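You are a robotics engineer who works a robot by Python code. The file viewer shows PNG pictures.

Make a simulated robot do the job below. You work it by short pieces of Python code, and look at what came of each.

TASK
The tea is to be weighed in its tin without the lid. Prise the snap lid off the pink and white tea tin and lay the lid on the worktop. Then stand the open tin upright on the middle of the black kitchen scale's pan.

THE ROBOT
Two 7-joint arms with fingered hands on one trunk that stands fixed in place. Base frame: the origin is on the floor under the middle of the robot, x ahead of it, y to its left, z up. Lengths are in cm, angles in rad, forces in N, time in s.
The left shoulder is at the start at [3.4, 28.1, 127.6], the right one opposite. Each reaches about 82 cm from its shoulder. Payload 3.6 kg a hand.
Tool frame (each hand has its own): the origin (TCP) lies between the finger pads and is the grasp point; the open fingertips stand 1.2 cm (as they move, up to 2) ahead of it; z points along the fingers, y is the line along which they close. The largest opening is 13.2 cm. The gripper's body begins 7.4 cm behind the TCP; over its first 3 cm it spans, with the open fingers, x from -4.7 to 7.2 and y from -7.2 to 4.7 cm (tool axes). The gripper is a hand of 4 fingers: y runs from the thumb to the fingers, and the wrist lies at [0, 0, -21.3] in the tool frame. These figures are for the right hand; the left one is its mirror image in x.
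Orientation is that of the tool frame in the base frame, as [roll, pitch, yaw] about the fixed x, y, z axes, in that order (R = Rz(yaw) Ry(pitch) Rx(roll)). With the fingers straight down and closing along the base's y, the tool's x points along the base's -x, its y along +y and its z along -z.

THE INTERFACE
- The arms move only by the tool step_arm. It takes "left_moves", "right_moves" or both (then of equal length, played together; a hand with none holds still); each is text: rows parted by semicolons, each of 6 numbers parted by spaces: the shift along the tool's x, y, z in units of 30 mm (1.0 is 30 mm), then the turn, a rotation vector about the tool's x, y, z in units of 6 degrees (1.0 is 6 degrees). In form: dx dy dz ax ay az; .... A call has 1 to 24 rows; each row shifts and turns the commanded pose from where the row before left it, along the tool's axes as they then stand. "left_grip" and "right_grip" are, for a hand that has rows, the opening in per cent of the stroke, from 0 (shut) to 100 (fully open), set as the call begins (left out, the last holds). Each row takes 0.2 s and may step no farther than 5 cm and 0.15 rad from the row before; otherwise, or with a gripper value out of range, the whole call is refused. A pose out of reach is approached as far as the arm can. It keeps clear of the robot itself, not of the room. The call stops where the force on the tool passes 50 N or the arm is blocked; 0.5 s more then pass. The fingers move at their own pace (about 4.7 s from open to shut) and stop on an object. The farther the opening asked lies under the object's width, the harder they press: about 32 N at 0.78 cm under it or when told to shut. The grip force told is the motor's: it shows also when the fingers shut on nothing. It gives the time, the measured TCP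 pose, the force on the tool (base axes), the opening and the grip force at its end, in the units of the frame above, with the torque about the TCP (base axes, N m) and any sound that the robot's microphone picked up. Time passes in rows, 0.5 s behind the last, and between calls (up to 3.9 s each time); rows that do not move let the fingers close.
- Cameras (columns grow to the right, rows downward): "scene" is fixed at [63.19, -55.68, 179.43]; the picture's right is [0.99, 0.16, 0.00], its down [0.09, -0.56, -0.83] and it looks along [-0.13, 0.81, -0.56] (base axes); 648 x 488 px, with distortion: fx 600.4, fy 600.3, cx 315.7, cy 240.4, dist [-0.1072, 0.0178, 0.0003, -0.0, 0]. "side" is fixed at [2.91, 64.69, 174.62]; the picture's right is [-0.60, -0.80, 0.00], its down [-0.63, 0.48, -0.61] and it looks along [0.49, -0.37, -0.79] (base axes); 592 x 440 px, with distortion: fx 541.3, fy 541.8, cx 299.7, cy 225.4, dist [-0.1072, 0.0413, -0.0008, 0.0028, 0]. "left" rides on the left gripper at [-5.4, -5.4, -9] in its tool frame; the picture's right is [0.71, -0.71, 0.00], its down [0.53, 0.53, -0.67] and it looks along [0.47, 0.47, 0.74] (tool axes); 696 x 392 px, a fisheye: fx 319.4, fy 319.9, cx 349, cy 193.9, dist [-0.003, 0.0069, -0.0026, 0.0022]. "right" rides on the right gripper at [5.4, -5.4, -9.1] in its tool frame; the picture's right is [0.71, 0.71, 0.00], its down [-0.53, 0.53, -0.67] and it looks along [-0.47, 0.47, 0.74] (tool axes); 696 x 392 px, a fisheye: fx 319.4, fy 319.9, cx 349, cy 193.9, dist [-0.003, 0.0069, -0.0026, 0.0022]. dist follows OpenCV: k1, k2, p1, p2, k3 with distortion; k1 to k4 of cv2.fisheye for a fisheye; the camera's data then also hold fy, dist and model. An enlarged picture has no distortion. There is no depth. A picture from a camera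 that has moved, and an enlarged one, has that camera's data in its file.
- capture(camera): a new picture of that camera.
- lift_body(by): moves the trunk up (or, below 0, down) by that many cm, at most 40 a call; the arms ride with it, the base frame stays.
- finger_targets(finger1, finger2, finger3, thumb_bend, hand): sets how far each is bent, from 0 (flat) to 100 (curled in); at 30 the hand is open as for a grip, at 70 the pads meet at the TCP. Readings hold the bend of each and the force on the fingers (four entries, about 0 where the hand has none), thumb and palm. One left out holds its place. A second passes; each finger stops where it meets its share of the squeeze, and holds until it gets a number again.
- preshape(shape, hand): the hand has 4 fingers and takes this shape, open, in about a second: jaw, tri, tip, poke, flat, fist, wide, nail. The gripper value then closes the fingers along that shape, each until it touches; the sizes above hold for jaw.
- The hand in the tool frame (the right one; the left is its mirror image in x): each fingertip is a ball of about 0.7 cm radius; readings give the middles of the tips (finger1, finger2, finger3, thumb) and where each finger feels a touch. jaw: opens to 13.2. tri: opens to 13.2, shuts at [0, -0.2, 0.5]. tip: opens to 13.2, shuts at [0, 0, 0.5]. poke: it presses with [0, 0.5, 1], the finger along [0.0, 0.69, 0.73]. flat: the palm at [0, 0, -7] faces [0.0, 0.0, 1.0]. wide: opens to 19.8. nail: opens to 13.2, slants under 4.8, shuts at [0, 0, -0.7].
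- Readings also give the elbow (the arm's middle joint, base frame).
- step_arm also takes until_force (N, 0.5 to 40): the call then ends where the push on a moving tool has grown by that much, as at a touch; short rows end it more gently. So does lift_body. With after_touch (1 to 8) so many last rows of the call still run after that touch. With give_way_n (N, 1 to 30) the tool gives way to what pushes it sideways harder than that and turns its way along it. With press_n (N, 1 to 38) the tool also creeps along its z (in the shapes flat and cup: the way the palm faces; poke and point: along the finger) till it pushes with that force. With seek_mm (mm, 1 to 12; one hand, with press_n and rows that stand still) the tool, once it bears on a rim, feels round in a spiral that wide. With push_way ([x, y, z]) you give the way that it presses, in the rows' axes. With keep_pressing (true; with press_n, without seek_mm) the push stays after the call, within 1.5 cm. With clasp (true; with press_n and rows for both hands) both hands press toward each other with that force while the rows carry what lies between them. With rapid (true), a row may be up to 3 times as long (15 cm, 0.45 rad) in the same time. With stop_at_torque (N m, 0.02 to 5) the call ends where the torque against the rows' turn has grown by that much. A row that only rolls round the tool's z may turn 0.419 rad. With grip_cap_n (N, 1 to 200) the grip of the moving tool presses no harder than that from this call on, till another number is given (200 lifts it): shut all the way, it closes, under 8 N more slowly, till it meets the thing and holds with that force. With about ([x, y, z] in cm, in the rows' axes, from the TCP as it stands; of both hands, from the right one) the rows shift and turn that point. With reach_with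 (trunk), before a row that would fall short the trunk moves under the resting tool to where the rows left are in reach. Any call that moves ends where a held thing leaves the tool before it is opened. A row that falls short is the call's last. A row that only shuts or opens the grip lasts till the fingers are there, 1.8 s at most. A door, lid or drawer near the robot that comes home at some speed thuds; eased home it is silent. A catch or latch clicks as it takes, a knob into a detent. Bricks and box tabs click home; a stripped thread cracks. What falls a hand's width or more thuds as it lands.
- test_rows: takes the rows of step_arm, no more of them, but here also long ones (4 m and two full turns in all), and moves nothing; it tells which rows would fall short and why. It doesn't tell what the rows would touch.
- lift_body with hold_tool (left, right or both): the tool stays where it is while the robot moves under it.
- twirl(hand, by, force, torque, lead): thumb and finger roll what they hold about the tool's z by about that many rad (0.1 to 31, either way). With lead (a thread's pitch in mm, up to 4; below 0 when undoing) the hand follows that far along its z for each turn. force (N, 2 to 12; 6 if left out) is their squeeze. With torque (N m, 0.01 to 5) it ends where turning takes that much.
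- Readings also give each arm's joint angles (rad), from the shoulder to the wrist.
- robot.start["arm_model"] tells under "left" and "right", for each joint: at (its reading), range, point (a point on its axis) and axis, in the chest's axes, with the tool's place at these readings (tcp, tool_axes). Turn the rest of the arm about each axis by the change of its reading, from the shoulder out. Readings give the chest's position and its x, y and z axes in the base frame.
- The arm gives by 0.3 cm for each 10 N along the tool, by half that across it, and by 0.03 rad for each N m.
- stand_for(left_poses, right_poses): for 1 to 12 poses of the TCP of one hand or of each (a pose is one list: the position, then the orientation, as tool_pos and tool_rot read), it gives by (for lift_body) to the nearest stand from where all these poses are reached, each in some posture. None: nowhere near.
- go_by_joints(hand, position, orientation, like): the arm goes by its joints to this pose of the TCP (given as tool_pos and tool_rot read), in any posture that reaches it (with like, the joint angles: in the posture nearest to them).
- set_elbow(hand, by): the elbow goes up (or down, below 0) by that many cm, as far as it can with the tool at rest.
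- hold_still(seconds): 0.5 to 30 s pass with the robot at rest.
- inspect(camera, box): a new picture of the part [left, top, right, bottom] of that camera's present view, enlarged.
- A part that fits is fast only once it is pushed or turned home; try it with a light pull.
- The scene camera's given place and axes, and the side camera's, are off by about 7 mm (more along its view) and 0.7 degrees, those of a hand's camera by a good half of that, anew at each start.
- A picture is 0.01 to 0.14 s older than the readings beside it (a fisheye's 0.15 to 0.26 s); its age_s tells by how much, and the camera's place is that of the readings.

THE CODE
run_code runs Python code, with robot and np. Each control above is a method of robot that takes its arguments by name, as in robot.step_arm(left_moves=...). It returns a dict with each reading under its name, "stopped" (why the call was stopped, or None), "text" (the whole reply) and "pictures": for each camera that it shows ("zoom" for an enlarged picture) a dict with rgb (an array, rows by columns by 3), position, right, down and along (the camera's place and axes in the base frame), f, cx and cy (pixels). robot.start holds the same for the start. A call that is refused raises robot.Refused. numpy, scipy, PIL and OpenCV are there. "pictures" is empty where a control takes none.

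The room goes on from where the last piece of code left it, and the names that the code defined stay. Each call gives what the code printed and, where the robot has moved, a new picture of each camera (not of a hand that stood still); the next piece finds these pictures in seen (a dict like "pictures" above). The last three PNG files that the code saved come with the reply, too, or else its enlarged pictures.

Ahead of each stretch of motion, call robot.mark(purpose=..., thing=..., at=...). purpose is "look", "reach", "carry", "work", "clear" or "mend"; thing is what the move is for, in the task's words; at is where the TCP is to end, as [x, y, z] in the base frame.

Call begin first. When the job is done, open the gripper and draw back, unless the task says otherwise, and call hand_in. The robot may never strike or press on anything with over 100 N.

Request:
begin()

```text
The code runs in /workdir/runs/start0.
clock: 0.0
left_tool_pos: [30.88, 38.84, 119.74]
left_tool_rot: [-3.141, 0.0, -3.141]
left_contact_force: [0.6, 0.1, 0.0]
left_wrist_torque: [-0.04, 0.02, -0.01]
left_finger_gap: 13.19
left_grip_force: 0.0
left_shape: jaw
left_bend: [30.0, 30.0, 30.0, 30.0]
left_finger forces: [0.0, 0.1, 0.0, 0.0, 0.0, 0.0]
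left_fingertips: [[-7.34, 0.01, 0.5], [-0.01, 7.24, 0.48], [7.26, -0.08, 0.6], [0.02, -7.3, 0.48]]
left_joint angles: [0.723, 1.621, -0.248, 2.203, -1.213, 1.85, -0.7]
left_elbow: [11.16, 58.23, 132.05]
right_tool_pos: [35.38, 1.63, 119.31]
right_tool_rot: [-3.141, -0.002, -3.141]
right_contact_force: [1.0, -0.1, 0.4]
right_wrist_torque: [0.0, 0.0, -0.01]
right_finger_gap: 13.22
right_grip_force: 0.2
right_shape: jaw
right_bend: [30.0, 30.0, 30.0, 30.0]
right_finger forces: [0.1, 0.0, 0.1, 0.1, 0.1, 0.1]
right_fingertips: [[7.23, 0.0, 0.51], [0.01, 7.21, 0.42], [-7.18, 0.07, 0.5], [0.02, -7.32, 0.48]]
right_joint angles: [1.693, 0.401, -1.052, 1.688, 1.744, -1.778, 0.091]
right_elbow: [35.21, -26.58, 134.39]
trunk travel left (down, up): [-54.7, 12.9]
chest position: [0.19, -0.03, 127.06]
chest axes: [[1.0, -0.0001, -0.0051], [0.0001, 1.0, -0.0001], [0.0051, 0.0001, 1.0]]
at 0 s; pictures: scene, right, left, side
```

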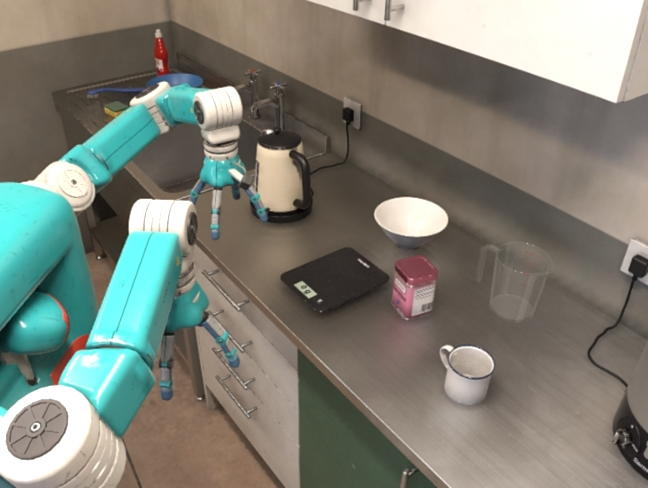

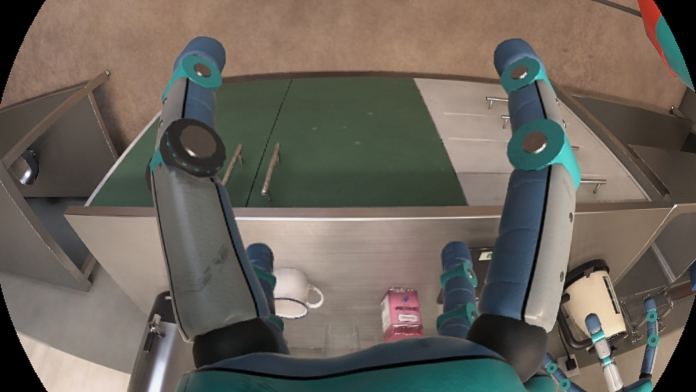

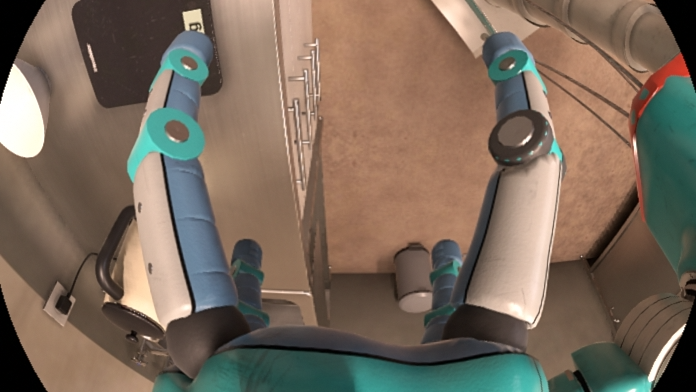

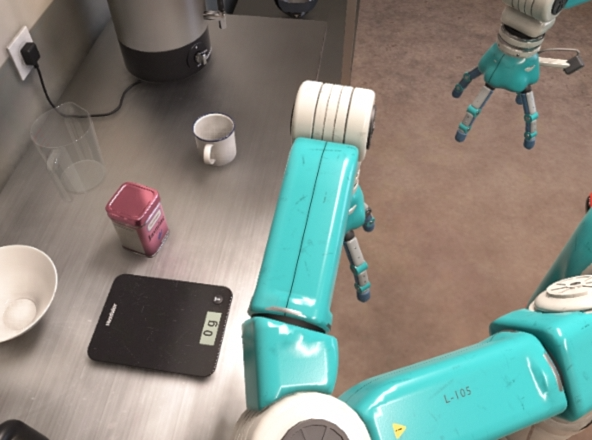

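```python
from PIL import Image
import json
print(robot.start.keys())
print(robot.start['arm_model'])
for k,v in robot.start['pictures'].items():
    print(k,{a:b for a,b in v.items() if a!='rgb'})
z1=robot.inspect(camera='scene',box=[370,240,460,330])
z2=robot.inspect(camera='side',box=[95,172,185,262])
z3=robot.inspect(camera='right',box=[360,275,445,350])
for z in (z1,z2,z3):
    print({a:b for a,b in z['pictures']['zoom'].items() if a!='rgb'}, z['pictures']['zoom']['rgb'].shape)
```

```text
dict_keys(['stopped', 'text', 'clock', 'left_tool_pos', 'left_tool_rot', 'left_contact_force', 'left_wrist_torque', 'left_finger_gap', 'left_grip_force', 'left_shape', 'left_bend', 'left_finger forces', 'left_fingertips', 'left_joint angles', 'left_elbow', 'right_tool_pos', 'right_tool_rot', 'right_contact_force', 'right_wrist_torque', 'right_finger_gap', 'right_grip_force', 'right_shape', 'right_bend', 'right_finger forces', 'right_fingertips', 'right_joint angles', 'right_elbow', 'trunk travel left (down, up)', 'chest position', 'chest axes', 'pictures', 'arm_model'])
{'left': {'at': [0.72274, 1.62141, -0.24714, 2.20191, -1.21318, 1.85005, -0.699], 'range': [[-1.15192, 2.96706], [-0.40143, 2.56563], [-2.56563, 2.56563], [0.03491, 2.51327], [-2.86234, 2.86234], [-2.00713, 2.00713], [-3.00197, 3.00197]], 'point': [[1.9, 21.45, 0.15], [3.23, 28.1, 0.63], [4.76, 37.28, 1.66], [10.9, 58.13, 5.3], [18.49, 53.32, 8.86], [30.58, 38.91, 14.32], [30.61, 38.91, 8.82]], 'axis': [[0.0002, -0.9553, -0.2956], [0.7495, -0.1955, 0.6325], [-0.1632, -0.9805, -0.1097], [0.4388, 0.0275, -0.8982], [-0.6172, 0.7357, -0.279], [0.7654, 0.6436, 0.0039], [-0.0052, 0.0001, 1.0]], 'slides': [False, False, False, False, False, False, False], 'tcp': [30.69, 38.91, -6.96], 'tool_axes': [[-1.0, -0.0002, -0.0052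], [-0.0002, 1.0, -0.0001], [0.0052, -0.0001, -1.0]]}, 'right': {'at': [1.69332, 0.4009, -1.05174, 1.68826, 1.74289, -1.77901, 0.09023], 'range': [[-1.15192, 2.96706], [-0.40143, 2.56563], [-2.56563, 2.56563], [0.03491, 2.51327], [-2.86234, 2.86234], [-2.00713, 2.00713], [-3.00197, 3.00197]], 'point': [[1.9, -21.47, 0.15], [3.9, -27.6, 2.31], [13.14, -28.17, 3.68], [34.78, -26.65, 7.54], [36.82, -17.51, 9.95], [35.06, 1.57, 13.99], [35.08, 1.57, 8.49]], 'axis': [[-0.0002, -0.9554, 0.2955], [0.123, -0.2932, -0.9481], [0.9873, -0.0604, 0.1468], [-0.1565, -0.2187, 0.9632], [-0.0899, 0.9743, 0.2066], [0.9959, 0.0909, 0.0046], [0.0046, 0.0002, -1.0]], 'slides': [False, False, False, False, False, False, False], 'tcp': [35.16, 1.58, -7.3], 'tool_axes': [[-1.0, -0.0008, -0.0046], [-0.0008, 1.0, 0.0002], [0.0046, 0.0002, -1.0]]}}
scene {'position': array([ 63.19, -55.68, 179.43]), 'right': array([0.9877, 0.1565, 0.    ]), 'down': array([ 0.0884, -0.558 , -0.8251]), 'along': array([-0.1291,  0.8149, -0.565 ]), 'f': 600.4, 'cx': 315.7, 'cy': 240.4, 'fy': 600.3, 'dist': array([-0.1072,  0.0178,  0.0003, -0.    ,  0.    ]), 'model': 'radial', 'age_s': 0.032}
right {'position': array([ 29.99,  -3.9 , 128.33]), 'right': array([-0.7075,  0.7067,  0.0008]), 'down': array([0.5258, 0.5257, 0.6688]), 'along': array([ 0.4722,  0.4736, -0.7435]), 'f': 319.4, 'cx': 349.0, 'cy': 193.9, 'fy': 319.9, 'dist': array([-0.003 ,  0.0069, -0.0026,  0.0022]), 'model': 'fisheye', 'age_s': 0.242}
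left {'position': array([ 36.34,  33.55, 128.68]), 'right': array([-0.7065, -0.7077, -0.0008]), 'down': array([-0.5264,  0.5248,  0.6689]), 'along': array([-0.473 ,  0.473 , -0.7433]), 'f': 319.4, 'cx': 349.0, 'cy': 193.9, 'fy': 319.9, 'dist': array([-0.003 ,  0.0069, -0.0026,  0.0022]), 'model': 'fisheye', 'age_s': 0.247}
side {'position': array([  2.91,  64.69, 174.62]), 'right': array([-0.6006, -0.7995,  0.    ]), 'down': array([-0.6331,  0.4756, -0.6106]), 'along': array([ 0.4882, -0.3668, -0.7919]), 'f': 541.3, 'cx': 299.7, 'cy': 225.4, 'fy': 541.8, 'dist': array([-0.1072,  0.0413, -0.0008,  0.0028,  0.    ]), 'model': 'radial', 'age_s': 0.033}
{'position': array([ 63.19, -55.68, 179.43]), 'right': array([0.9877, 0.1565, 0.    ]), 'down': array([ 0.0884, -0.558 , -0.8251]), 'along': array([-0.1291,  0.8149, -0.565 ]), 'f': 3224.0, 'cx': -212.7, 'cy': 2.2, 'age_s': 0.032} (488, 648, 3)
{'position': array([  2.91,  64.69, 174.62]), 'right': array([-0.6006, -0.7995,  0.    ]), 'down': array([-0.6331,  0.4756, -0.6106]), 'along': array([ 0.4882, -0.3668, -0.7919]), 'f': 2625.1, 'cx': 1081.9, 'cy': 262.9, 'age_s': 0.033} (444, 592, 3)
{'position': array([ 29.99,  -3.9 , 128.33]), 'right': array([-0.7075,  0.7067,  0.0008]), 'down': array([0.5258, 0.5257, 0.6688]), 'along': array([ 0.4722,  0.4736, -0.7435]), 'f': 2294.3, 'cx': -81.1, 'cy': -579.8, 'age_s': 0.242} (696, 696, 3)
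at 0 s; pictures: 002_zoom.png, 003_zoom.png, 004_zoom.png
```

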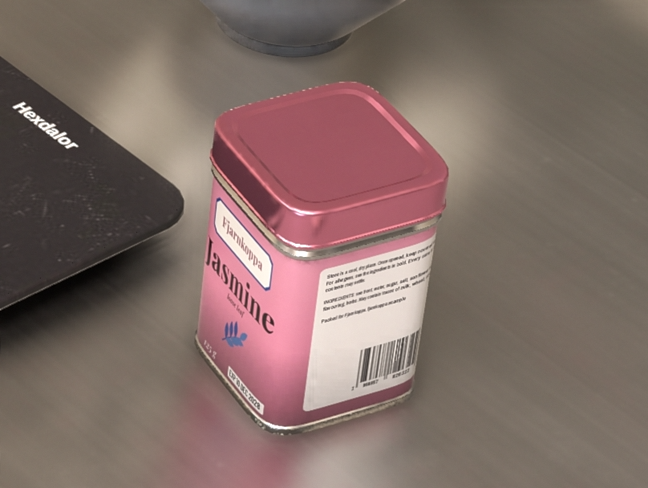

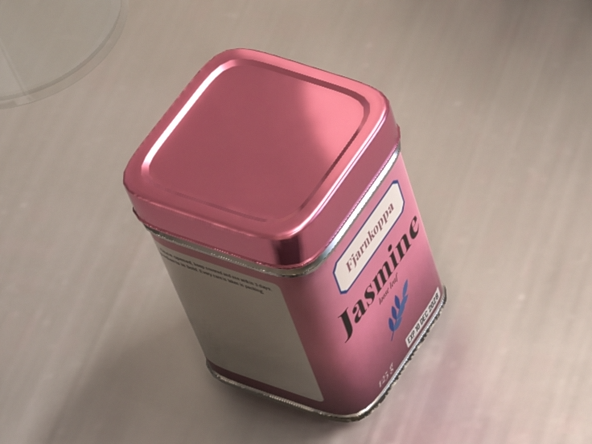

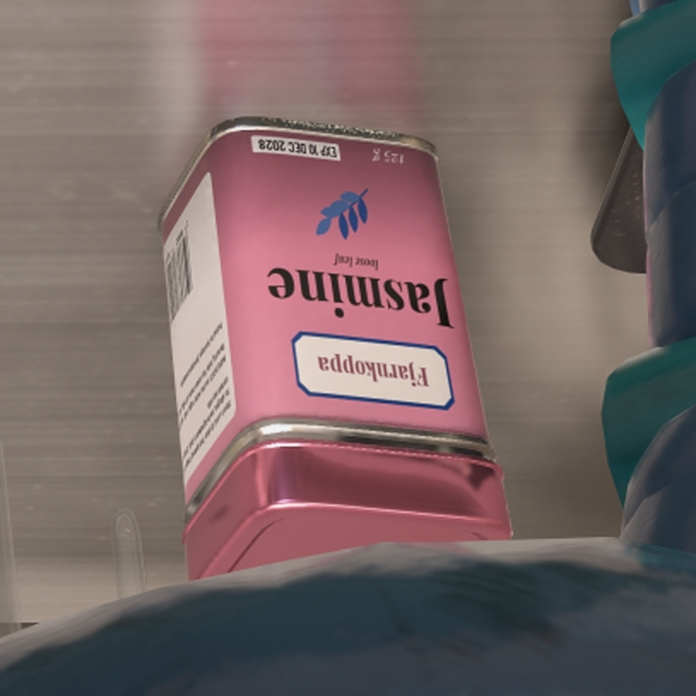

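```python
import cv2
from scipy.spatial.transform import Rotation as Rot
from scipy.optimize import least_squares
np.set_printoptions(precision=3,suppress=True,linewidth=150)
def ray(c,u,v):
    fx=c['f']; fy=c.get('fy',fx)
    K=np.array([[fx,0,c['cx']],[0,fy,c['cy']],[0,0,1.]])
    p=np.array([[[u,v]]],float)
    if c.get('model')=='fisheye': n=cv2.fisheye.undistortPoints(p,K,np.array(c['dist'],float))[0,0]
    elif c.get('model')=='radial': n=cv2.undistortPoints(p,K,np.array(c['dist'],float))[0,0]
    else: n=np.array([(u-c['cx'])/fx,(v-c['cy'])/fy])
    d=n[0]*np.array(c['right'])+n[1]*np.array(c['down'])+np.array(c['along'])
    return np.array(c['position'],float),d/np.linalg.norm(d)
def proj(c,P):
    P=np.atleast_2d(np.array(P,float))-np.array(c['position'])
    X=np.stack([P@c['right'],P@c['down'],P@c['along']],1)
    fx=c['f']; fy=c.get('fy',fx)
    K=np.array([[fx,0,c['cx']],[0,fy,c['cy']],[0,0,1.]])
    if c.get('model')=='fisheye': return cv2.fisheye.projectPoints(X[None],np.zeros(3),np.zeros(3),K,np.array(c['dist'],float))[0][0]
    d=np.array(c['dist'],float) if c.get('model')=='radial' else np.zeros(5)
    return cv2.projectPoints(X,np.zeros(3),np.zeros(3),K,d)[0][:,0]
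def tri(*obs):
    A=np.zeros((3,3));b=np.zeros(3);rs=[ray(*o) for o in obs]
    for o,d in rs:
        M=np.eye(3)-np.outer(d,d);A+=M;b+=M@o
    p=np.linalg.solve(A,b)
    return p,[round(float(np.linalg.norm(np.cross(p-o,d))),2) for o,d in rs]
def onz(c,u,v,z):
    o,d=ray(c,u,v);return o+d*(z-o[2])/d[2]
S0=robot.start['pictures']
A=z1['pictures']['zoom'];B=z2['pictures']['zoom'];C=z3['pictures']['zoom']
print('lid centre',tri((A,331,147),(B,256,140)))
print('leaf',tri((A,234,335),(B,397,312),(C,342,213)))
print('label',tri((A,244,243),(B,369,237),(C,373,372)))
print('exp',tri((A,246,392),(B,424,327),(C,296,149)))
s1=robot.inspect(camera='scene',box=[270,230,400,325])['pictures']['zoom']
s2=robot.inspect(camera='side',box=[80,262,245,388])['pictures']['zoom']
s3=robot.inspect(camera='left',box=[60,0,240,130])['pictures']['zoom']
```

```text
lid centre (array([ 69.329,  51.214, 101.492]), [1.04, 1.04])
leaf (array([65.947, 49.331, 93.132]), [1.15, 0.98, 0.51])
label (array([65.877, 49.462, 97.943]), [1.13, 0.95, 0.57])
exp (array([66.603, 48.421, 90.943]), [1.16, 0.81, 0.59])
at 0 s; pictures: 005_zoom.png, 006_zoom.png, 007_zoom.png
```

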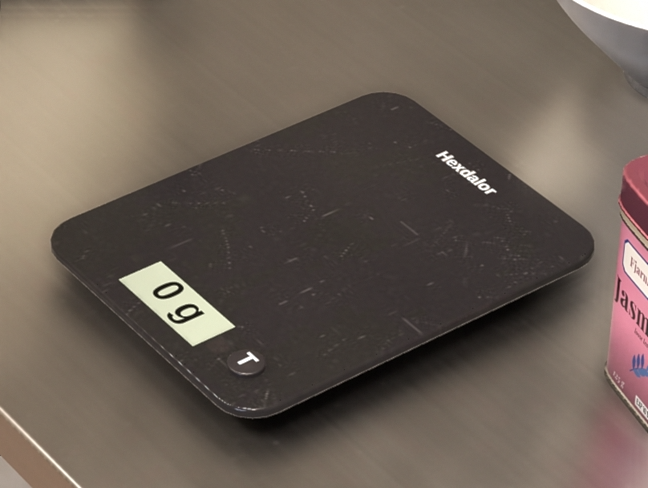

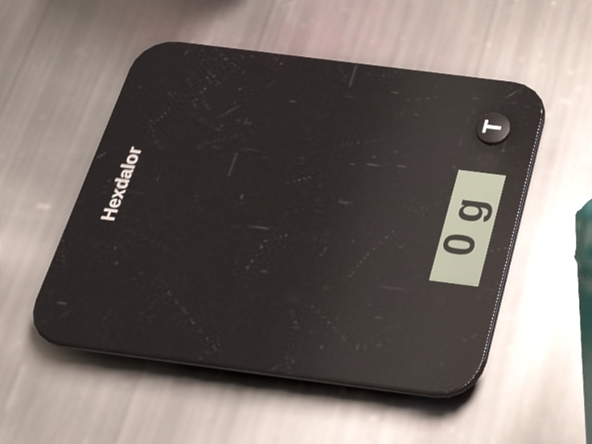

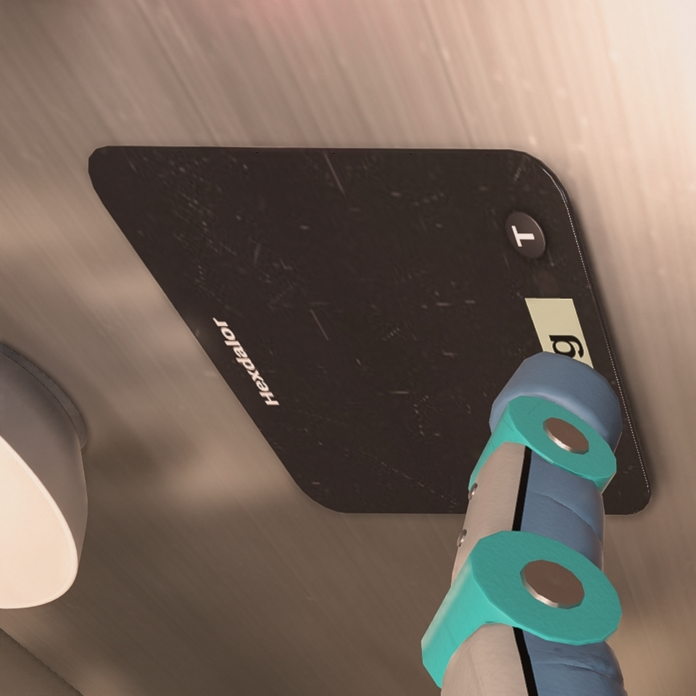

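```python
print('T',tri((s1,247,359),(s2,492,126),(s3,524,236)))
print('disp',tri((s1,235,326),(s2,457,169),(s3,525,298)),tri((s1,192,346),(s2,506,175),(s3,572,299)))
print('H',tri((s1,440,155),(s2,108,219),(s3,272,404)),'r',tri((s1,493,193),(s2,136,148),(s3,218,318)))
for p in [(200,243),(298,342),(440,482)]: print('edge',onz(S0['scene'],*p,90))
for p in [(85,208),(350,207),(560,208)]: print('edge r',onz(S0['right'],*p,90))
for n,p in dict(mug=(466,392),jug=(512,306),bowl=(410,238),kettle=(282,208)).items(): print(n,onz(S0['scene'],*p,90))
f1=robot.inspect(camera='scene',box=[175,165,285,248])['pictures']['zoom']
f2=robot.inspect(camera='scene',box=[140,315,260,405])['pictures']['zoom']
f3=robot.inspect(camera='side',box=[440,70,552,154])['pictures']['zoom']
```

```text
T (array([48.453, 47.613, 92.15 ]), [0.92, 0.92, 0.26])
disp (array([47.521, 50.237, 91.859]), [0.96, 0.96, 0.25]) (array([45.774, 48.485, 91.875]), [0.94, 0.92, 0.3])
H (array([55.584, 65.456, 91.87 ]), [1.18, 0.87, 0.39]) r (array([58.467, 62.611, 91.824]), [1.1, 0.89, 0.27])
edge [12.888 67.35  90.   ]
edge [45.014 35.079 90.   ]
edge [74.692  5.472 90.   ]
edge r [ 99.005 -18.188  90.   ]
edge r [56.3   22.722 90.   ]
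edge r [27.238 52.964 90.   ]
mug [79.799 26.331 90.   ]
jug [91.502 54.01  90.   ]
bowl [67.344 78.347 90.   ]
kettle [30.652 88.018 90.   ]
at 0 s; pictures: 008_zoom.png, 009_zoom.png, 010_zoom.png
```

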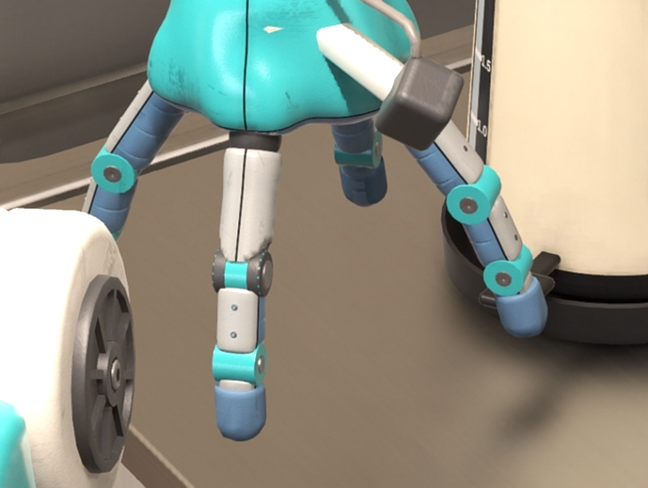

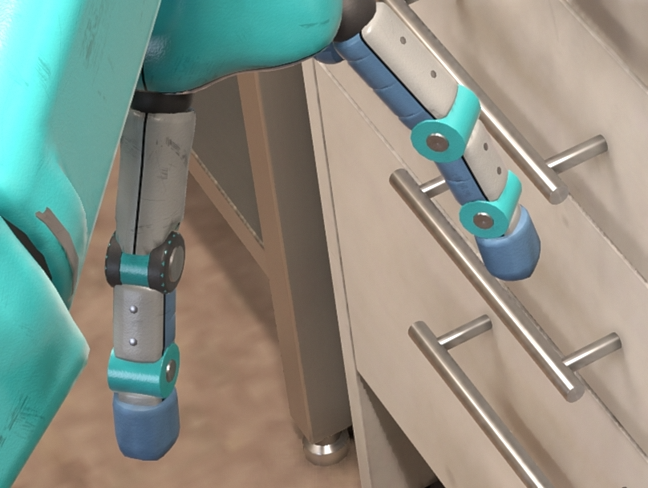

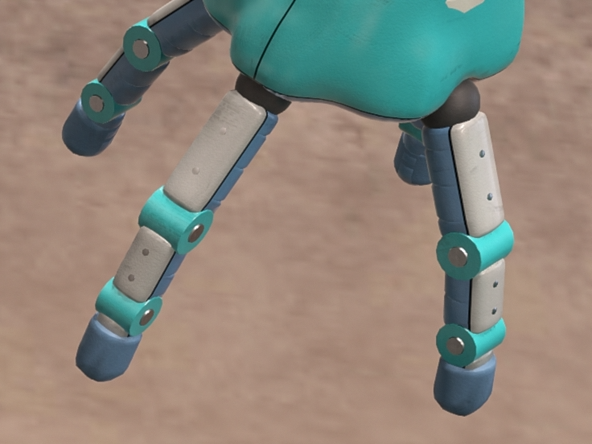

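```python
def RM(rot): return Rot.from_euler('xyz',rot).as_matrix()
def RPY(R): return Rot.from_matrix(R).as_euler('xyz')
st=robot.start
def tipsW(r,h): return np.array(r[h+'_tool_pos'])+np.array(r[h+'_fingertips'])@RM(r[h+'_tool_rot']).T
TL=tipsW(st,'left');TR=tipsW(st,'right')
known=[('scene',f1,(241,420),TL[3]),('scene',f1,(524,318),TL[0]),('scene',f1,(365,188),TL[1]),
('scene',f2,(146,434),TR[3]),('scene',f2,(513,257),TR[2]),
('side',f3,(84,135),TR[2]),('side',f3,(102,358),TR[1]),('side',f3,(462,392),TR[0]),('side',f3,(414,165),TR[3]),
('side',S0['side'],(364,296.5),TL[2])]
pts=[[('scene',A,(331,147)),('side',B,(256,140))],
[('scene',A,(234,335)),('side',B,(397,312)),('right',C,(342,213))],
[('scene',A,(244,243)),('side',B,(369,237)),('right',C,(373,372))],
[('scene',A,(246,392)),('side',B,(424,327)),('right',C,(296,149))],
[('scene',s1,(247,359)),('side',s2,(492,126)),('left',s3,(524,236))],
[('scene',s1,(235,326)),('side',s2,(457,169)),('left',s3,(525,298))],
[('scene',s1,(192,346)),('side',s2,(506,175)),('left',s3,(572,299))],
[('scene',s1,(119,279)),('side',s2,(481,287))],
[('scene',s1,(162,261)),('side',s2,(429,281))],
[('scene',s1,(440,155)),('side',s2,(108,219)),('left',s3,(272,404))],
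[('scene',s1,(493,193)),('side',s2,(136,148)),('left',s3,(218,318))]]
names=['scene','side','right','left']
def corr(c,p):
    R=Rot.from_rotvec(p[3:]).as_matrix();d=dict(c)
    d['position']=np.array(c['position'])+p[:3]
    for k in('right','down','along'): d[k]=R@np.array(c[k])
    return d
def bundle():
    X0=np.concatenate([np.zeros(24)]+[tri(*[(c,*uv) for n,c,uv in o])[0] for o in pts])
    def res(x):
        P={n:x[6*i:6*i+6] for i,n in enumerate(names)};r=[]
        for n in names:
            k=1 if n in('scene','side') else .55
            r+=list(P[n][:3]/(.6*k))+list(P[n][3:]/(.01*k))
        for n,c,uv,W in known:
            o,d=ray(corr(c,P[n]),*uv);r+=list(np.cross(W-o,d)/.15)
        for j,ob in enumerate(pts):
            W=x[24+3*j:27+3*j]
            for n,c,uv in ob:
                o,d=ray(corr(c,P[n]),*uv);r+=list(np.cross(W-o,d)/.08)
        return np.array(r)
    s=least_squares(res,X0);return s
s=bundle();print(s.cost);print(s.x[:24].reshape(4,6));print(s.x[24:].reshape(-1,3))
print(np.sqrt(np.diag(np.linalg.inv(s.jac.T@s.jac)))[24:30])
CP={n:s.x[6*i:6*i+6] for i,n in enumerate(names)}
dn=[np.pi,0,np.pi]
for p in [(69,51,101),(62,35,101),(60,28,101),(55,25,105)]:
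    for h in('left','right'):
        try: print(p,h,robot.stand_for(**{h+'_poses':[list(p)+dn]})['text'])
        except Exception as e: print(p,h,e)
```

```text
11.403792406600246
[[-0.191  0.231  0.086  0.009  0.001 -0.001]
 [ 0.045 -0.119 -0.36  -0.007  0.005 -0.01 ]
 [ 0.106 -0.123  0.092  0.001  0.001 -0.003]
 [-0.034 -0.173  0.038 -0.001 -0.001  0.003]]
[[ 68.438  50.592 102.743]
 [ 65.319  48.566  94.175]
 [ 65.285  48.719  98.885]
 [ 65.945  47.651  92.035]
 [ 47.822  47.083  93.629]
 [ 46.918  49.65   93.347]
 [ 45.204  47.944  93.365]
 [ 40.96   52.103  93.385]
 [ 42.713  53.878  93.315]
 [ 54.866  64.539  93.307]
 [ 57.682  61.742  93.256]]
[0.179 0.222 0.234 0.185 0.226 0.249]
(69, 51, 101) left by: None
(69, 51, 101) right by: None
(62, 35, 101) left by: None
(62, 35, 101) right by: None
(60, 28, 101) left by: 0.0
(60, 28, 101) right by: None
(55, 25, 105) left by: 0.0
(55, 25, 105) right by: None
at 0 s; pictures: scene, side
```

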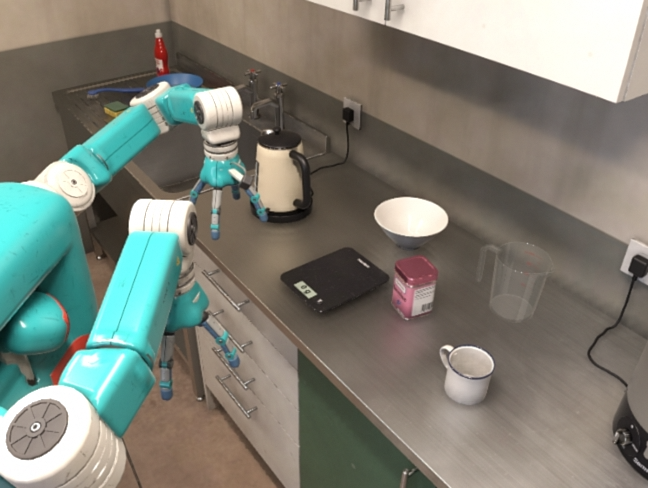

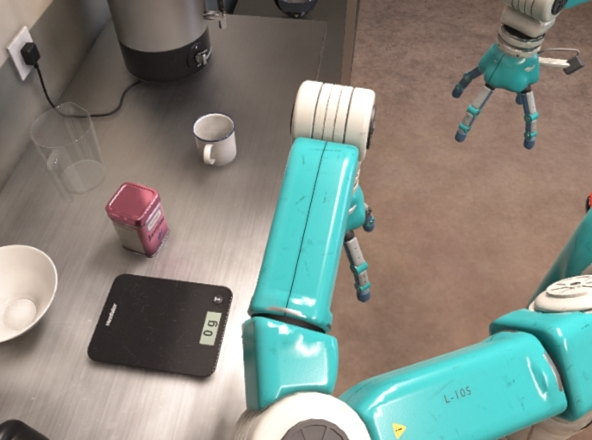

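```python
def cc(c,n): return corr(c,CP[n])
Ac,Bc,Cc=cc(A,'scene'),cc(B,'side'),cc(C,'right')
def rsq(wx,wy,r,n=12):
    P=[]
    for k,(sx,sy) in enumerate([(1,1),(-1,1),(-1,-1),(1,-1)]):
        for a in np.linspace(0,np.pi/2,n)+k*np.pi/2:
            P.append([sx*(wx/2-r)+r*np.cos(a),sy*(wy/2-r)+r*np.sin(a),0])
    return np.array(P+[P[0]])
def ring(x,y,z,yaw,wx,wy,r): return rsq(wx,wy,r)@Rot.from_euler('z',yaw).as_matrix().T+[x,y,z]
def dpoly(Q,p):
    a=Q[:-1];b=Q[1:];d=b-a;t=np.clip(((p-a)*d).sum(1)/((d*d).sum(1)+1e-9),0,1)
    return np.min(np.linalg.norm(a+t[:,None]*d-p,axis=1))
top=[(Ac,[(216,122),(232,109),(280,96),(330,83),(358,82),(378,92),(410,125),(442,159),(448,174),(432,189),(380,203),(320,215),(290,211),(250,172)]),
     (Bc,[(123,178),(135,153),(170,108),(210,59),(235,48),(300,62),(370,85),(388,103),(383,125),(340,185),(300,230),(275,237),(200,219),(140,200)])]
bead=[(Ac,[(210,158),(240,196),(275,235),(300,247),(330,246),(390,229),(440,211)]),
      (Bc,[(135,213),(160,231),(220,251),(280,268),(310,260),(350,210),(398,143)]),
      (Cc,[(187,535),(215,495),(245,455),(280,441),(380,449),(470,458),(500,470)])]
bot=[(Ac,[(195,345),(225,386),(258,422),(285,434),(320,428),(370,413),(405,399)]),
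     (Bc,[(208,368),(230,385),(280,404),(335,421),(365,415),(400,370),(445,310)]),
     (Cc,[(160,215),(185,170),(215,127),(250,117),(330,124),(410,134),(436,148)])]
def res(p):
    x,y,yaw,w,r,zt,zb,z0,wb,w0,dy=p;o=[]
    for S,z,ww in((top,zt,w),(bead,zb,wb),(bot,z0,w0)):
        for c,L in S:
            Q=proj(c,ring(x,y,z,yaw,ww,ww+dy,r+(ww-w)/2))
            o+=[dpoly(Q,np.array(q,float)) for q in L]
    return np.array(o)
ft=least_squares(res,[68.4,50.6,.55,7.5,1.3,102.8,101,91.2,7.6,7.4,0],loss='soft_l1');print(ft.x,np.degrees(ft.x[2]),np.abs(ft.fun).mean())
def draw(c,rings,name=None,col=(0,255,0)):
    im=np.ascontiguousarray(c['rgb']).copy()
    for Rg in rings:
        Q=proj(c,Rg);cv2.polylines(im,[np.round(Q*16).astype(np.int32)],False,col,1,cv2.LINE_AA,4)
    if name: Image.fromarray(im).save(name)
    return im
x,y,yaw,w,r,zt,zb,z0,wb,w0,dy=ft.x
RG=[ring(x,y,zt,yaw,w,w+dy,r),ring(x,y,zb,yaw,wb,wb+dy,r),ring(x,y,z0,yaw,w0,w0+dy,r)]
draw(Ac,RG,'a.png');draw(Bc,RG,'b.png');draw(Cc,RG,'c.png')
sc=[(cc(s1,'scene'),[(70,219),(200,164),(360,97),(410,98),(500,162),(585,226),(580,262),(430,336),(290,400),(215,398),(130,323),(60,258)]),
(cc(s2,'side'),[(180,42),(340,60),(510,81),(541,125),(512,245),(482,360),(430,393),(250,368),(65,343),(38,300),(85,180),(130,66)]),
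(cc(s3,'left'),[(120,146),(300,148),(500,150),(575,220),(600,310),(645,470),(610,514),(400,513),(350,512),(290,472),(200,340),(100,195)])]
def res2(p):
    return np.array([dpoly(proj(c,ring(*p)),np.array(q,float)) for c,L in sc for q in L])
fs=least_squares(res2,[50,57,93.3,.78,22,17,1.8],loss='soft_l1');print(fs.x,np.degrees(fs.x[3]),np.abs(fs.fun).mean())
Sc=cc(S0['scene'],'scene');Sd=cc(S0['side'],'side')
for p in [(200,243),(298,342),(440,482)]: print('edge',onz(Sc,*p,z0))
print('mug rim',tri((Sc,471,361),(Sd,214,127)),'handle',tri((Sc,442,352),(Sd,207,150)))
print('jug rim',tri((Sc,524,257),(Sd,60,124)),'bowl rim',onz(Sc,411,216,98),onz(Sc,410,238,z0))
```

```text
[ 68.366  50.605   0.564   7.542   1.332 102.751 101.068  91.303   7.494   7.307  -0.049] 32.31482288142285 1.4886832272810566
[50.008 56.879 93.116  0.782 21.606 16.643  1.34 ] 44.79753583853488 1.3150505138424098
edge [12.838 68.244 91.303]
edge [44.952 35.678 91.303]
edge [74.427  5.992 91.303]
mug rim (array([79.337, 27.376, 99.18 ]), [0.0, 0.0]) handle (array([74.812, 31.253, 97.764]), [0.8, 0.8])
jug rim (array([ 91.199,  53.728, 105.913]), [0.2, 0.2]) bowl rim [66.906 79.491 98.   ] [67.237 79.277 91.303]
at 0 s; pictures: a.png, b.png, c.png
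```

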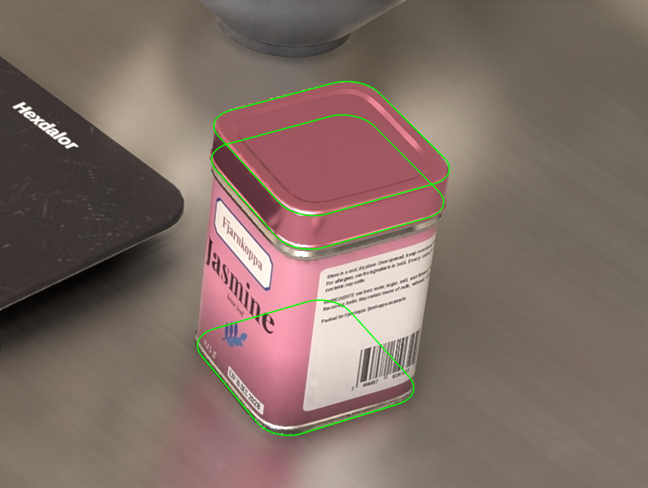

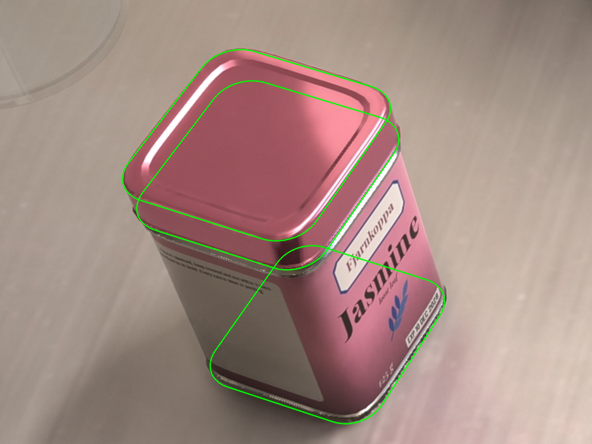

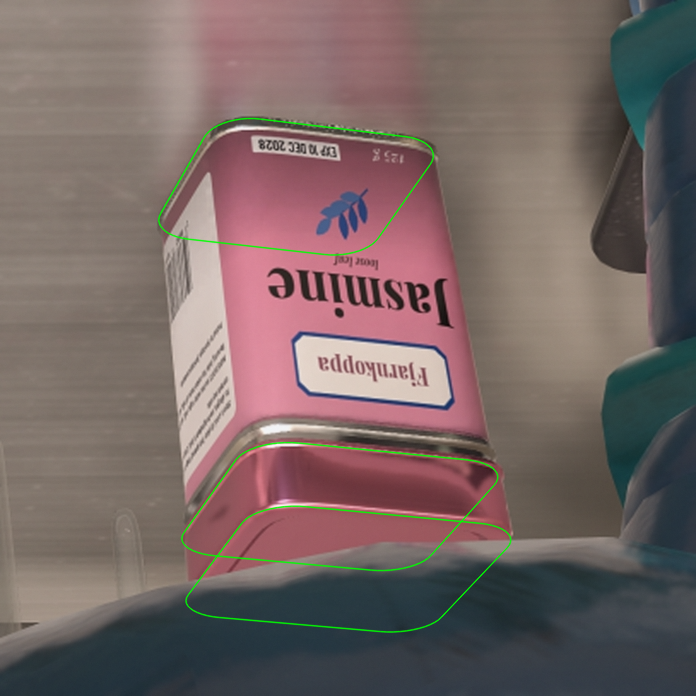

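```python
TIN=np.array([68.37,50.6]);TYAW=0.564;ZT=102.75;ZW=91.15
def frame(az,tilt,roll=0):
    # az: heading of the fingers, tilt: from straight down toward az, roll about the tool z (deg)
    R0=np.diag([-1.,1,-1])
    return Rot.from_euler('z',az,degrees=True).as_matrix()@Rot.from_euler('y',-tilt,degrees=True).as_matrix()@R0@Rot.from_euler('z',roll,degrees=True).as_matrix()
def sf(h,p,R):
    r=robot.stand_for(**{h+'_poses':[[float(a) for a in p]+[float(a) for a in RPY(R)]]});return r.get('by')
print(frame(0,30)[:,2])
for t in (90,75,60,45,30):
    print('right tilt',t,[(d,sf('right',(56+d*.707,24.5+d*.707,92.3),frame(45,t))) for d in (0,3,5,7,9,12)])
for t in (10,15,20,25,30,35,45):
    print('left tilt',t,sf('left',(*TIN,102),frame(32.3,t)))
print('scale',sf('left',(50,56.9,101),frame(32,0)))
for p in[(55,38),(57,37),(58,35),(56,40)]: print(p,sf('left',(*p,92.5),frame(32,0)))
```

```text
[ 0.5    0.    -0.866]
code6:11: UserWarning: Gimbal lock detected. Setting third angle to zero since it is not possible to uniquely determine all angles.
  print('right tilt',t,[(d,sf('right',(56+d*.707,24.5+d*.707,92.3),frame(45,t))) for d in (0,3,5,7,9,12)])
right tilt 90 [(0, -40.0), (3, -40.0), (5, -40.0), (7, None), (9, None), (12, None)]
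right tilt 75 [(0, -40.0), (3, -40.0), (5, None), (7, None), (9, None), (12, None)]
right tilt 60 [(0, -30.0), (3, None), (5, None), (7, None), (9, None), (12, None)]
right tilt 45 [(0, None), (3, None), (5, None), (7, None), (9, None), (12, None)]
right tilt 30 [(0, None), (3, None), (5, None), (7, None), (9, None), (12, None)]
left tilt 10 None
left tilt 15 None
left tilt 20 None
left tilt 25 None
left tilt 30 None
left tilt 35 -10.0
left tilt 45 -10.0
scale 0.0
(55, 38) -20.0
(57, 37) -20.0
(58, 35) -20.0
(56, 40) -20.0
at 0 s; pictures: scene, side
```

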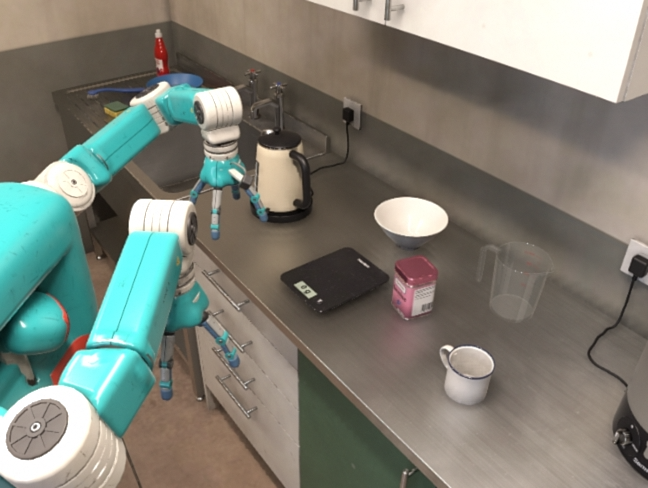

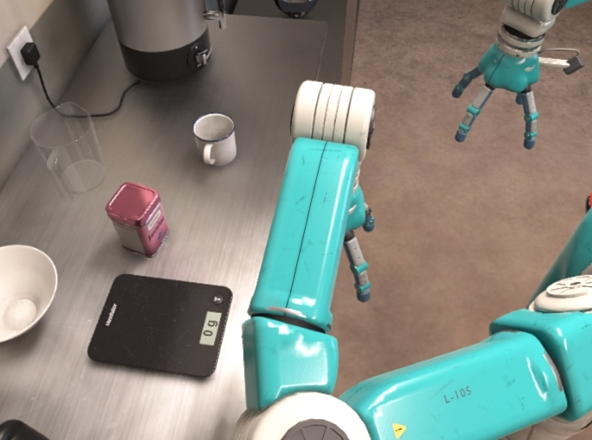

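```python
import warnings;warnings.filterwarnings('ignore')
AM=robot.start['arm_model']
CH=np.array(st['chest position']);CA=np.array(st['chest axes']).T
def fk(h,q,dz=0):
    m=AM[h];R=np.eye(3);t=np.zeros(3);P=[]
    for i in range(7):
        p=np.array(m['point'][i]);a=np.array(m['axis'][i])
        P.append(R@p+t)
        Ri=Rot.from_rotvec(a*(q[i]-m['at'][i])).as_matrix()
        t=R@(p-Ri@p)+t;R=R@Ri
    o=CH+[0,0,dz]
    return CA@(R@np.array(m['tcp'])+t)+o,CA@R@np.array(m['tool_axes']).T,np.array(P)@CA.T+o
def ik(h,p,R,q0,dz=0,w=0.02):
    rg=np.array(AM[h]['range']);q0=np.clip(q0,rg[:,0]+.031,rg[:,1]-.031)
    def f(q):
        a,b,_=fk(h,q,dz)
        mar=np.minimum(q-rg[:,0],rg[:,1]-q)
        return np.concatenate([a-p,30*Rot.from_matrix(b@R.T).as_rotvec(),w*(q-q0),.3*np.maximum(0,.35-mar)])
    s=least_squares(f,q0,bounds=(rg[:,0]+.03,rg[:,1]-.03),max_nfev=80)
    return s.x,np.linalg.norm(s.fun[:6]),np.minimum(s.x-rg[:,0],rg[:,1]-s.x).min()
qL=np.array(st['left_joint angles']);qR=np.array(st['right_joint angles'])
print(fk('left',qL)[0],fk('right',qR)[0])
rng=np.random.default_rng(0)
def best(h,p,R,dz,n=6):
    rg=np.array(AM[h]['range']);o=[]
    for i in range(n):
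        q0=(qL if h=='left' else qR) if i==0 else rng.uniform(rg[:,0],rg[:,1])
        q,e,m=ik(h,np.array(p,float),R,q0,dz,w=.002)
        if e<.1:o.append((round(m,2),q.round(2),fk(h,q,dz)[2][3].round(0)))
    return sorted(o,key=lambda a:-a[0])
R0=np.diag([-1.,1,-1])
Rup=Rot.from_euler('x',np.pi).as_matrix()@R0
for xy in[(38,0),(40,6)]:
  for z in(122,126,130):
    print(xy,z)
    print('  R',best('right',(*xy,z),Rup,0,8)[:2])
    print('  L',best('left',(*xy,z+7.5),frame(-40,0),0,1)[:1])
```

```text
[ 30.825  38.852 119.91 ] [ 35.298   1.556 119.565]
(38, 0) 122
  R [(np.float64(0.37), array([ 0.75,  0.08, -1.09,  1.25,  0.69,  1.64,  0.42]), array([ 25., -25., 105.])), (np.float64(0.35), array([ 0.78,  0.09, -1.13,  1.25,  0.73,  1.66,  0.39]), array([ 25., -26., 105.]))]
  L [(np.float64(0.35), array([ 2.09,  0.56, -1.33,  1.47, -1.01,  1.66, -0.88]), array([ 30.,  28., 147.]))]
(38, 0) 126
  R [(np.float64(0.49), array([ 0.77,  0.1 , -1.04,  1.37,  0.7 ,  1.52,  0.39]), array([ 25., -26., 105.])), (np.float64(0.41), array([ 0.86,  0.15, -1.16,  1.38,  0.84,  1.6 ,  0.3 ]), array([ 27., -27., 107.]))]
  L [(np.float64(0.35), array([ 2.24,  0.57, -1.46,  1.37, -0.87,  1.66, -0.99]), array([ 28.,  27., 150.]))]
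(38, 0) 130
  R [(np.float64(0.52), array([ 0.88,  0.17, -1.09,  1.48,  0.85,  1.48,  0.28]), array([ 28., -27., 108.])), (np.float64(0.5), array([ 0.77,  0.1 , -0.96,  1.47,  0.69,  1.38,  0.38]), array([ 26., -26., 106.]))]
  L [(np.float64(0.35), array([ 2.42,  0.55, -1.67,  1.24, -0.67,  1.66, -1.14]), array([ 24.,  25., 154.]))]
(40, 6) 122
  R [(np.float64(0.25), array([ 0.87, -0.15, -1.05,  0.88,  0.69,  1.73,  0.49]), array([ 25., -18., 107.])), (np.float64(0.25), array([ 0.87, -0.15, -1.05,  0.88,  0.69,  1.73,  0.49]), array([ 25., -18., 107.]))]
  L [(np.float64(0.35), array([ 2.06,  0.72, -1.37,  1.56, -1.01,  1.66, -0.98]), array([ 30.,  33., 147.]))]
(40, 6) 126
  R [(np.float64(0.34), array([ 0.96, -0.06, -1.13,  1.04,  0.84,  1.66,  0.38]), array([ 27., -20., 109.])), (np.float64(0.34), array([ 0.96, -0.06, -1.13,  1.04,  0.84,  1.66,  0.38]), array([ 27., -20., 109.]))]
  L [(np.float64(0.35), array([ 2.22,  0.72, -1.51,  1.46, -0.87,  1.66, -1.08]), array([ 27.,  32., 150.]))]
(40, 6) 130
  R [(np.float64(0.38), array([ 1.06,  0.01, -1.2 ,  1.17,  0.98,  1.63,  0.28]), array([ 30., -21., 112.])), (np.float64(0.38), array([ 1.06,  0.01, -1.2 ,  1.17,  0.98,  1.63,  0.28]), array([ 30., -21., 112.]))]
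  L [(np.float64(0.35), array([ 2.4 ,  0.7 , -1.72,  1.33, -0.7 ,  1.66, -1.23]), array([ 24.,  30., 154.]))]
at 0 s; pictures: none, as the robot has not moved
```

```python
def rows_from(p0,R0_,poses):
    out=[];p=np.array(p0,float);R=R0_
    for pn,Rn in poses:
        d=R.T@(np.array(pn,float)-p)/3;a=Rot.from_matrix(R.T@Rn).as_rotvec()/np.radians(6)
        out.append(' '.join('%.4f'%v for v in list(d)+list(a)));p=np.array(pn,float);R=Rn
    return '; '.join(out)
CUR={h:(np.array(st[h+'_tool_pos']),RM(st[h+'_tool_rot'])) for h in('left','right')}
def test(h,poses):
    r=robot.test_rows(**{h+'_moves':rows_from(*CUR[h],poses)});return r['text']
for t in(30,35,40,45,50):
    print(t,ik('left',np.array([*TIN,99.3]),frame(32.3,t),qL), test('left',[((*TIN,99.3),frame(32.3,t))]))
for p in[(55,38,92.5),(57,37,92.5),(58,38,92.5),(50,56.9,102)]:
    print(p,ik('left',np.array(p),frame(20,0),qL),test('left',[(p,frame(20,0))]))
for z in(126,130,134,138):
    print(z,test('left',[((38,0,z),frame(-40,0))]))
```

```text
30 (array([ 1.131,  0.77 , -0.937,  0.614, -2.153,  1.04 , -0.887]), np.float64(0.00016596164751077376), np.float64(0.5794262394320693)) every row is in reach
left fingertips at the last pose, as now bent (base frame): [[73.9, 54.2, 102.6], [64.7, 57.0, 98.9], [63.2, 47.4, 95.3], [72.5, 44.6, 98.9]]
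35 (array([ 1.065,  0.823, -0.927,  0.783, -2.27 ,  1.011, -0.748]), np.float64(0.00040432356165556857), np.float64(0.5919491622045814)) every row is in reach
left fingertips at the last pose, as now bent (base frame): [[73.6, 54.0, 103.1], [64.7, 57.0, 99.0], [63.5, 47.6, 94.8], [72.5, 44.7, 99.0]]
40 (array([ 1.011,  0.854, -0.916,  0.9  , -2.395,  0.982, -0.628]), np.float64(0.00013204788209882572), np.float64(0.4673851462275258)) every row is in reach
left fingertips at the last pose, as now bent (base frame): [[73.3, 53.8, 103.7], [64.7, 57.0, 99.0], [63.9, 47.9, 94.3], [72.5, 44.7, 99.0]]
45 (array([ 1.033,  0.912, -1.09 ,  0.99 , -2.436,  0.906, -0.436]), np.float64(0.0003276515643238204), np.float64(0.4267366407166504)) every row is in reach
left fingertips at the last pose, as now bent (base frame): [[73.0, 53.6, 104.2], [64.7, 57.0, 99.0], [64.3, 48.1, 93.8], [72.5, 44.7, 99.0]]
50 (array([ 1.064,  0.949, -1.243,  1.057, -2.525,  0.851, -0.236]), np.float64(0.0001121804378359089), np.float64(0.33772085212920633)) every row is in reach
left fingertips at the last pose, as now bent (base frame): [[72.6, 53.4, 104.6], [64.8, 57.0, 99.0], [64.7, 48.4, 93.4], [72.6, 44.7, 99.0]]
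(55, 38, 92.5) (array([ 0.923,  0.822, -0.852,  1.105, -1.938,  1.491, -0.86 ]), np.float64(5.740713408742224e-05), np.float64(0.5161132442705607)) every row is in reach
left fingertips at the last pose, as now bent (base frame): [[61.8, 40.6, 92.1], [52.5, 44.9, 92.1], [48.1, 35.6, 92.1], [57.5, 31.2, 92.1]]
(57, 37, 92.5) (array([ 0.987,  0.752, -0.878,  0.968, -1.938,  1.476, -0.905]), np.float64(7.517455814847336e-05), np.float64(0.5310425968164438)) every row is in reach
left fingertips at the last pose, as now bent (base frame): [[63.8, 39.6, 92.1], [54.5, 43.9, 92.1], [50.1, 34.6, 92.1], [59.5, 30.2, 92.1]]
(58, 38, 92.5) (array([ 1.018,  0.727, -0.885,  0.864, -1.93 ,  1.46 , -0.971]), np.float64(9.36872526241588e-05), np.float64(0.54720509421934)) every row is in reach
left fingertips at the last pose, as now bent (base frame): [[64.8, 40.6, 92.1], [55.5, 44.9, 92.1], [51.1, 35.6, 92.1], [60.5, 31.2, 92.1]]
(50, 56.9, 102) (array([ 0.866,  1.183, -0.695,  1.053, -1.781,  1.6  , -1.242]), np.float64(6.818567166080438e-05), np.float64(0.40679309707277933)) every row is in reach
left fingertips at the last pose, as now bent (base frame): [[56.8, 59.5, 101.6], [47.5, 63.8, 101.6], [43.1, 54.5, 101.6], [52.5, 50.1, 101.6]]
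126 left hand would fall short: row 1 (row 1: the arm would meet the other arm; short by 13.0 cm and 0.227 rad; the last pose is in reach with the trunk moved by -20.0 cm; with reach_with the robot looks for a place from which the rows are in reach)
left fingertips at the last pose, as now bent (base frame): [[43.5, -4.6, 125.5], [42.6, 5.7, 125.5], [32.4, 4.8, 125.5], [33.3, -5.5, 125.5]]
130 left hand would fall short: row 1 (row 1: the arm would meet the other arm; short by 14.6 cm and 0.244 rad; the last pose is in reach with the trunk moved by -15.0 cm; with reach_with the robot looks for a place from which the rows are in reach)
left fingertips at the last pose, as now bent (base frame): [[43.5, -4.6, 129.5], [42.6, 5.7, 129.5], [32.4, 4.8, 129.5], [33.3, -5.5, 129.5]]
134 left hand would fall short: row 1 (row 1: the arm would meet the other arm; short by 15.0 cm and 0.244 rad; the last pose is in reach with the trunk moved by -10.0 cm; with reach_with the robot looks for a place from which the rows are in reach)
left fingertips at the last pose, as now bent (base frame): [[43.5, -4.6, 133.5], [42.6, 5.7, 133.5], [32.4, 4.8, 133.5], [33.3, -5.5, 133.5]]
138 left hand would fall short: row 1 (row 1: the arm would meet the other arm; short by 15.1 cm and 0.244 rad; the last pose is in reach with the trunk moved by -10.0 cm; with reach_with the robot looks for a place from which the rows are in reach)
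left fingertips at the last pose, as now bent (base frame): [[43.5, -4.6, 137.5], [42.6, 5.7, 137.5], [32.4, 4.8, 137.5], [33.3, -5.5, 137.5]]
at 0 s; pictures: scene, side
```

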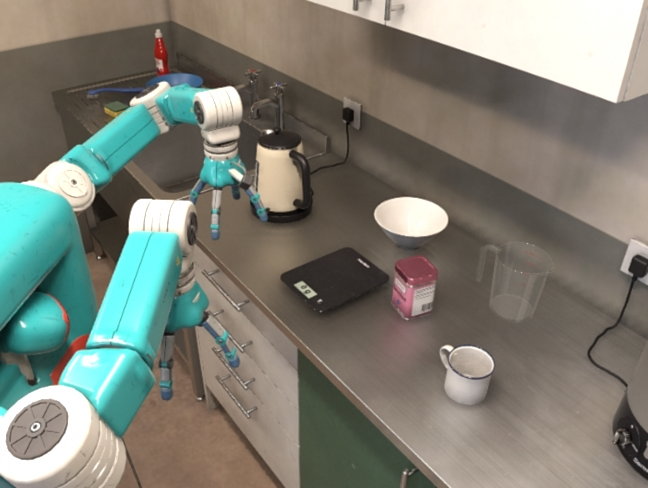

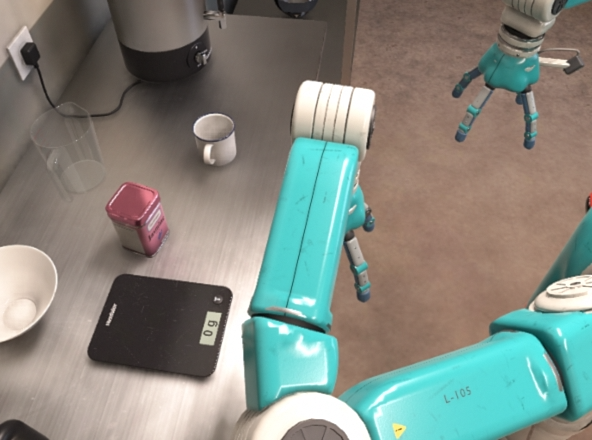

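```python
for t in(22,25,27):
    print(t,ik('left',np.array([*TIN,100]),frame(32.3,t),qL), test('left',[((*TIN,100),frame(32.3,t))])[:200])
def upf(yaw): return Rot.from_euler('z',yaw,degrees=True).as_matrix()@Rup
def test2(L,Rr):
    return robot.test_rows(left_moves=rows_from(*CUR['left'],L),right_moves=rows_from(*CUR['right'],Rr))['text']
for M in [np.array([38,0,120.]),np.array([38,0,123.]),np.array([38,-2,121.])]:
    qg,e,m=ik('right',M,upf(0),np.array([0.75,0.08,-1.09,1.25,0.69,1.64,0.42]));print(M,qg,e,m)
    N=12
    Rp=[fk('right',qR+(qg-qR)*s)[:2] for s in np.linspace(0,1,N+1)[1:]]
    Lp=[((*TIN,100),frame(32.3,26))]*N
    Lp+=[((62,46,112),frame(25,26)),(M+[0,0,11],frame(0,26)),(M+[0,0,6],frame(0,26)),(M+[0,0,8.5],frame(0,0)),(M+[0,0,14],frame(0,0)),((55,36,105),frame(20,0)),((57,37,93),frame(20,0))]
    Rp+=[(M,upf(0))]*7
    print(test2(Lp,Rp))
print(np.array([p for p,R in Rp[:N]]))
```

```text
22 (array([ 1.322,  0.644, -1.445,  0.196, -1.507,  1.03 , -1.166]), np.float64(0.734900527844703), np.float64(0.16099044743767627)) left hand would fall short: row 1 (row 1: the arm is stretched; short by 1.0 cm and 0.017 rad; the last pose is in reach with the trunk moved by -5.0 cm; with reach_with the robot looks for a place fr
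25 (array([ 1.265,  0.663, -1.077,  0.28 , -1.905,  1.039, -1.104]), np.float64(0.009239531215779829), np.float64(0.2451947596360481)) every row is in reach
left fingertips at the last pose, as now bent (base frame): [[74.1, 54.3, 102.7], [64.6, 57.0, 99.6], [62.9, 47.3, 96.5], [72.4, 44.6, 99.6]]
27 (array([ 1.19 ,  0.73 , -0.953,  0.481, -2.075,  1.065, -0.987]), np.float64(0.0002569298023768495), np.float64(0.44595199243852174)) every row is in reach
left fingertips at the last pose, as now bent (base frame): [[74.0, 54.3, 102.9], [64.6, 57.0, 99.6], [63.0, 47.3, 96.3], [72.4, 44.6, 99.6]]
[ 38.   0. 120.] [ 0.692  0.032 -1.033  1.175  0.605  1.659  0.487] 1.5355318681860104e-05 0.34766693119616754
every row is in reach
left fingertips at the last pose, as now bent (base frame): [[63.8, 39.6, 92.6], [54.5, 43.9, 92.6], [50.1, 34.6, 92.6], [59.5, 30.2, 92.6]]
right fingertips at the last pose, as now bent (base frame): [[30.7, -0.1, 120.6], [37.9, -7.3, 120.6], [45.1, -0.1, 120.6], [37.9, 7.2, 120.6]]
[ 38.   0. 123.] [ 0.756  0.087 -1.082  1.283  0.698  1.608  0.406] 1.7922286178950567e-06 0.3992471580758492
every row is in reach
left fingertips at the last pose, as now bent (base frame): [[63.8, 39.6, 92.6], [54.5, 43.9, 92.6], [50.1, 34.6, 92.6], [59.5, 30.2, 92.6]]
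right fingertips at the last pose, as now bent (base frame): [[30.7, -0.1, 123.6], [37.9, -7.3, 123.6], [45.1, -0.1, 123.6], [37.9, 7.2, 123.6]]
[ 38.  -2. 121.] [ 0.721  0.128 -1.094  1.283  0.69   1.654  0.434] 1.581461572180195e-06 0.3534233882447799
every row is in reach
left fingertips at the last pose, as now bent (base frame): [[63.8, 39.6, 92.6], [54.5, 43.9, 92.6], [50.1, 34.6, 92.6], [59.5, 30.2, 92.6]]
right fingertips at the last pose, as now bent (base frame): [[30.7, -2.0, 121.6], [37.9, -9.2, 121.6], [45.1, -2.0, 121.6], [37.9, 5.3, 121.6]]
[[ 36.878   7.501 117.534]
 [ 38.87   12.791 116.953]
 [ 41.146  16.985 117.548]
 [ 43.484  19.777 118.974]
 [ 45.604  21.017 120.854]
 [ 47.22   20.703 122.815]
 [ 48.08   18.962 124.515]
 [ 48.003  16.017 125.658]
 [ 46.9    12.15  126.013]
 [ 44.782   7.664 125.41 ]
 [ 41.755   2.858 123.751]
 [ 38.     -2.    121.   ]]
at 0 s; pictures: scene, side
```

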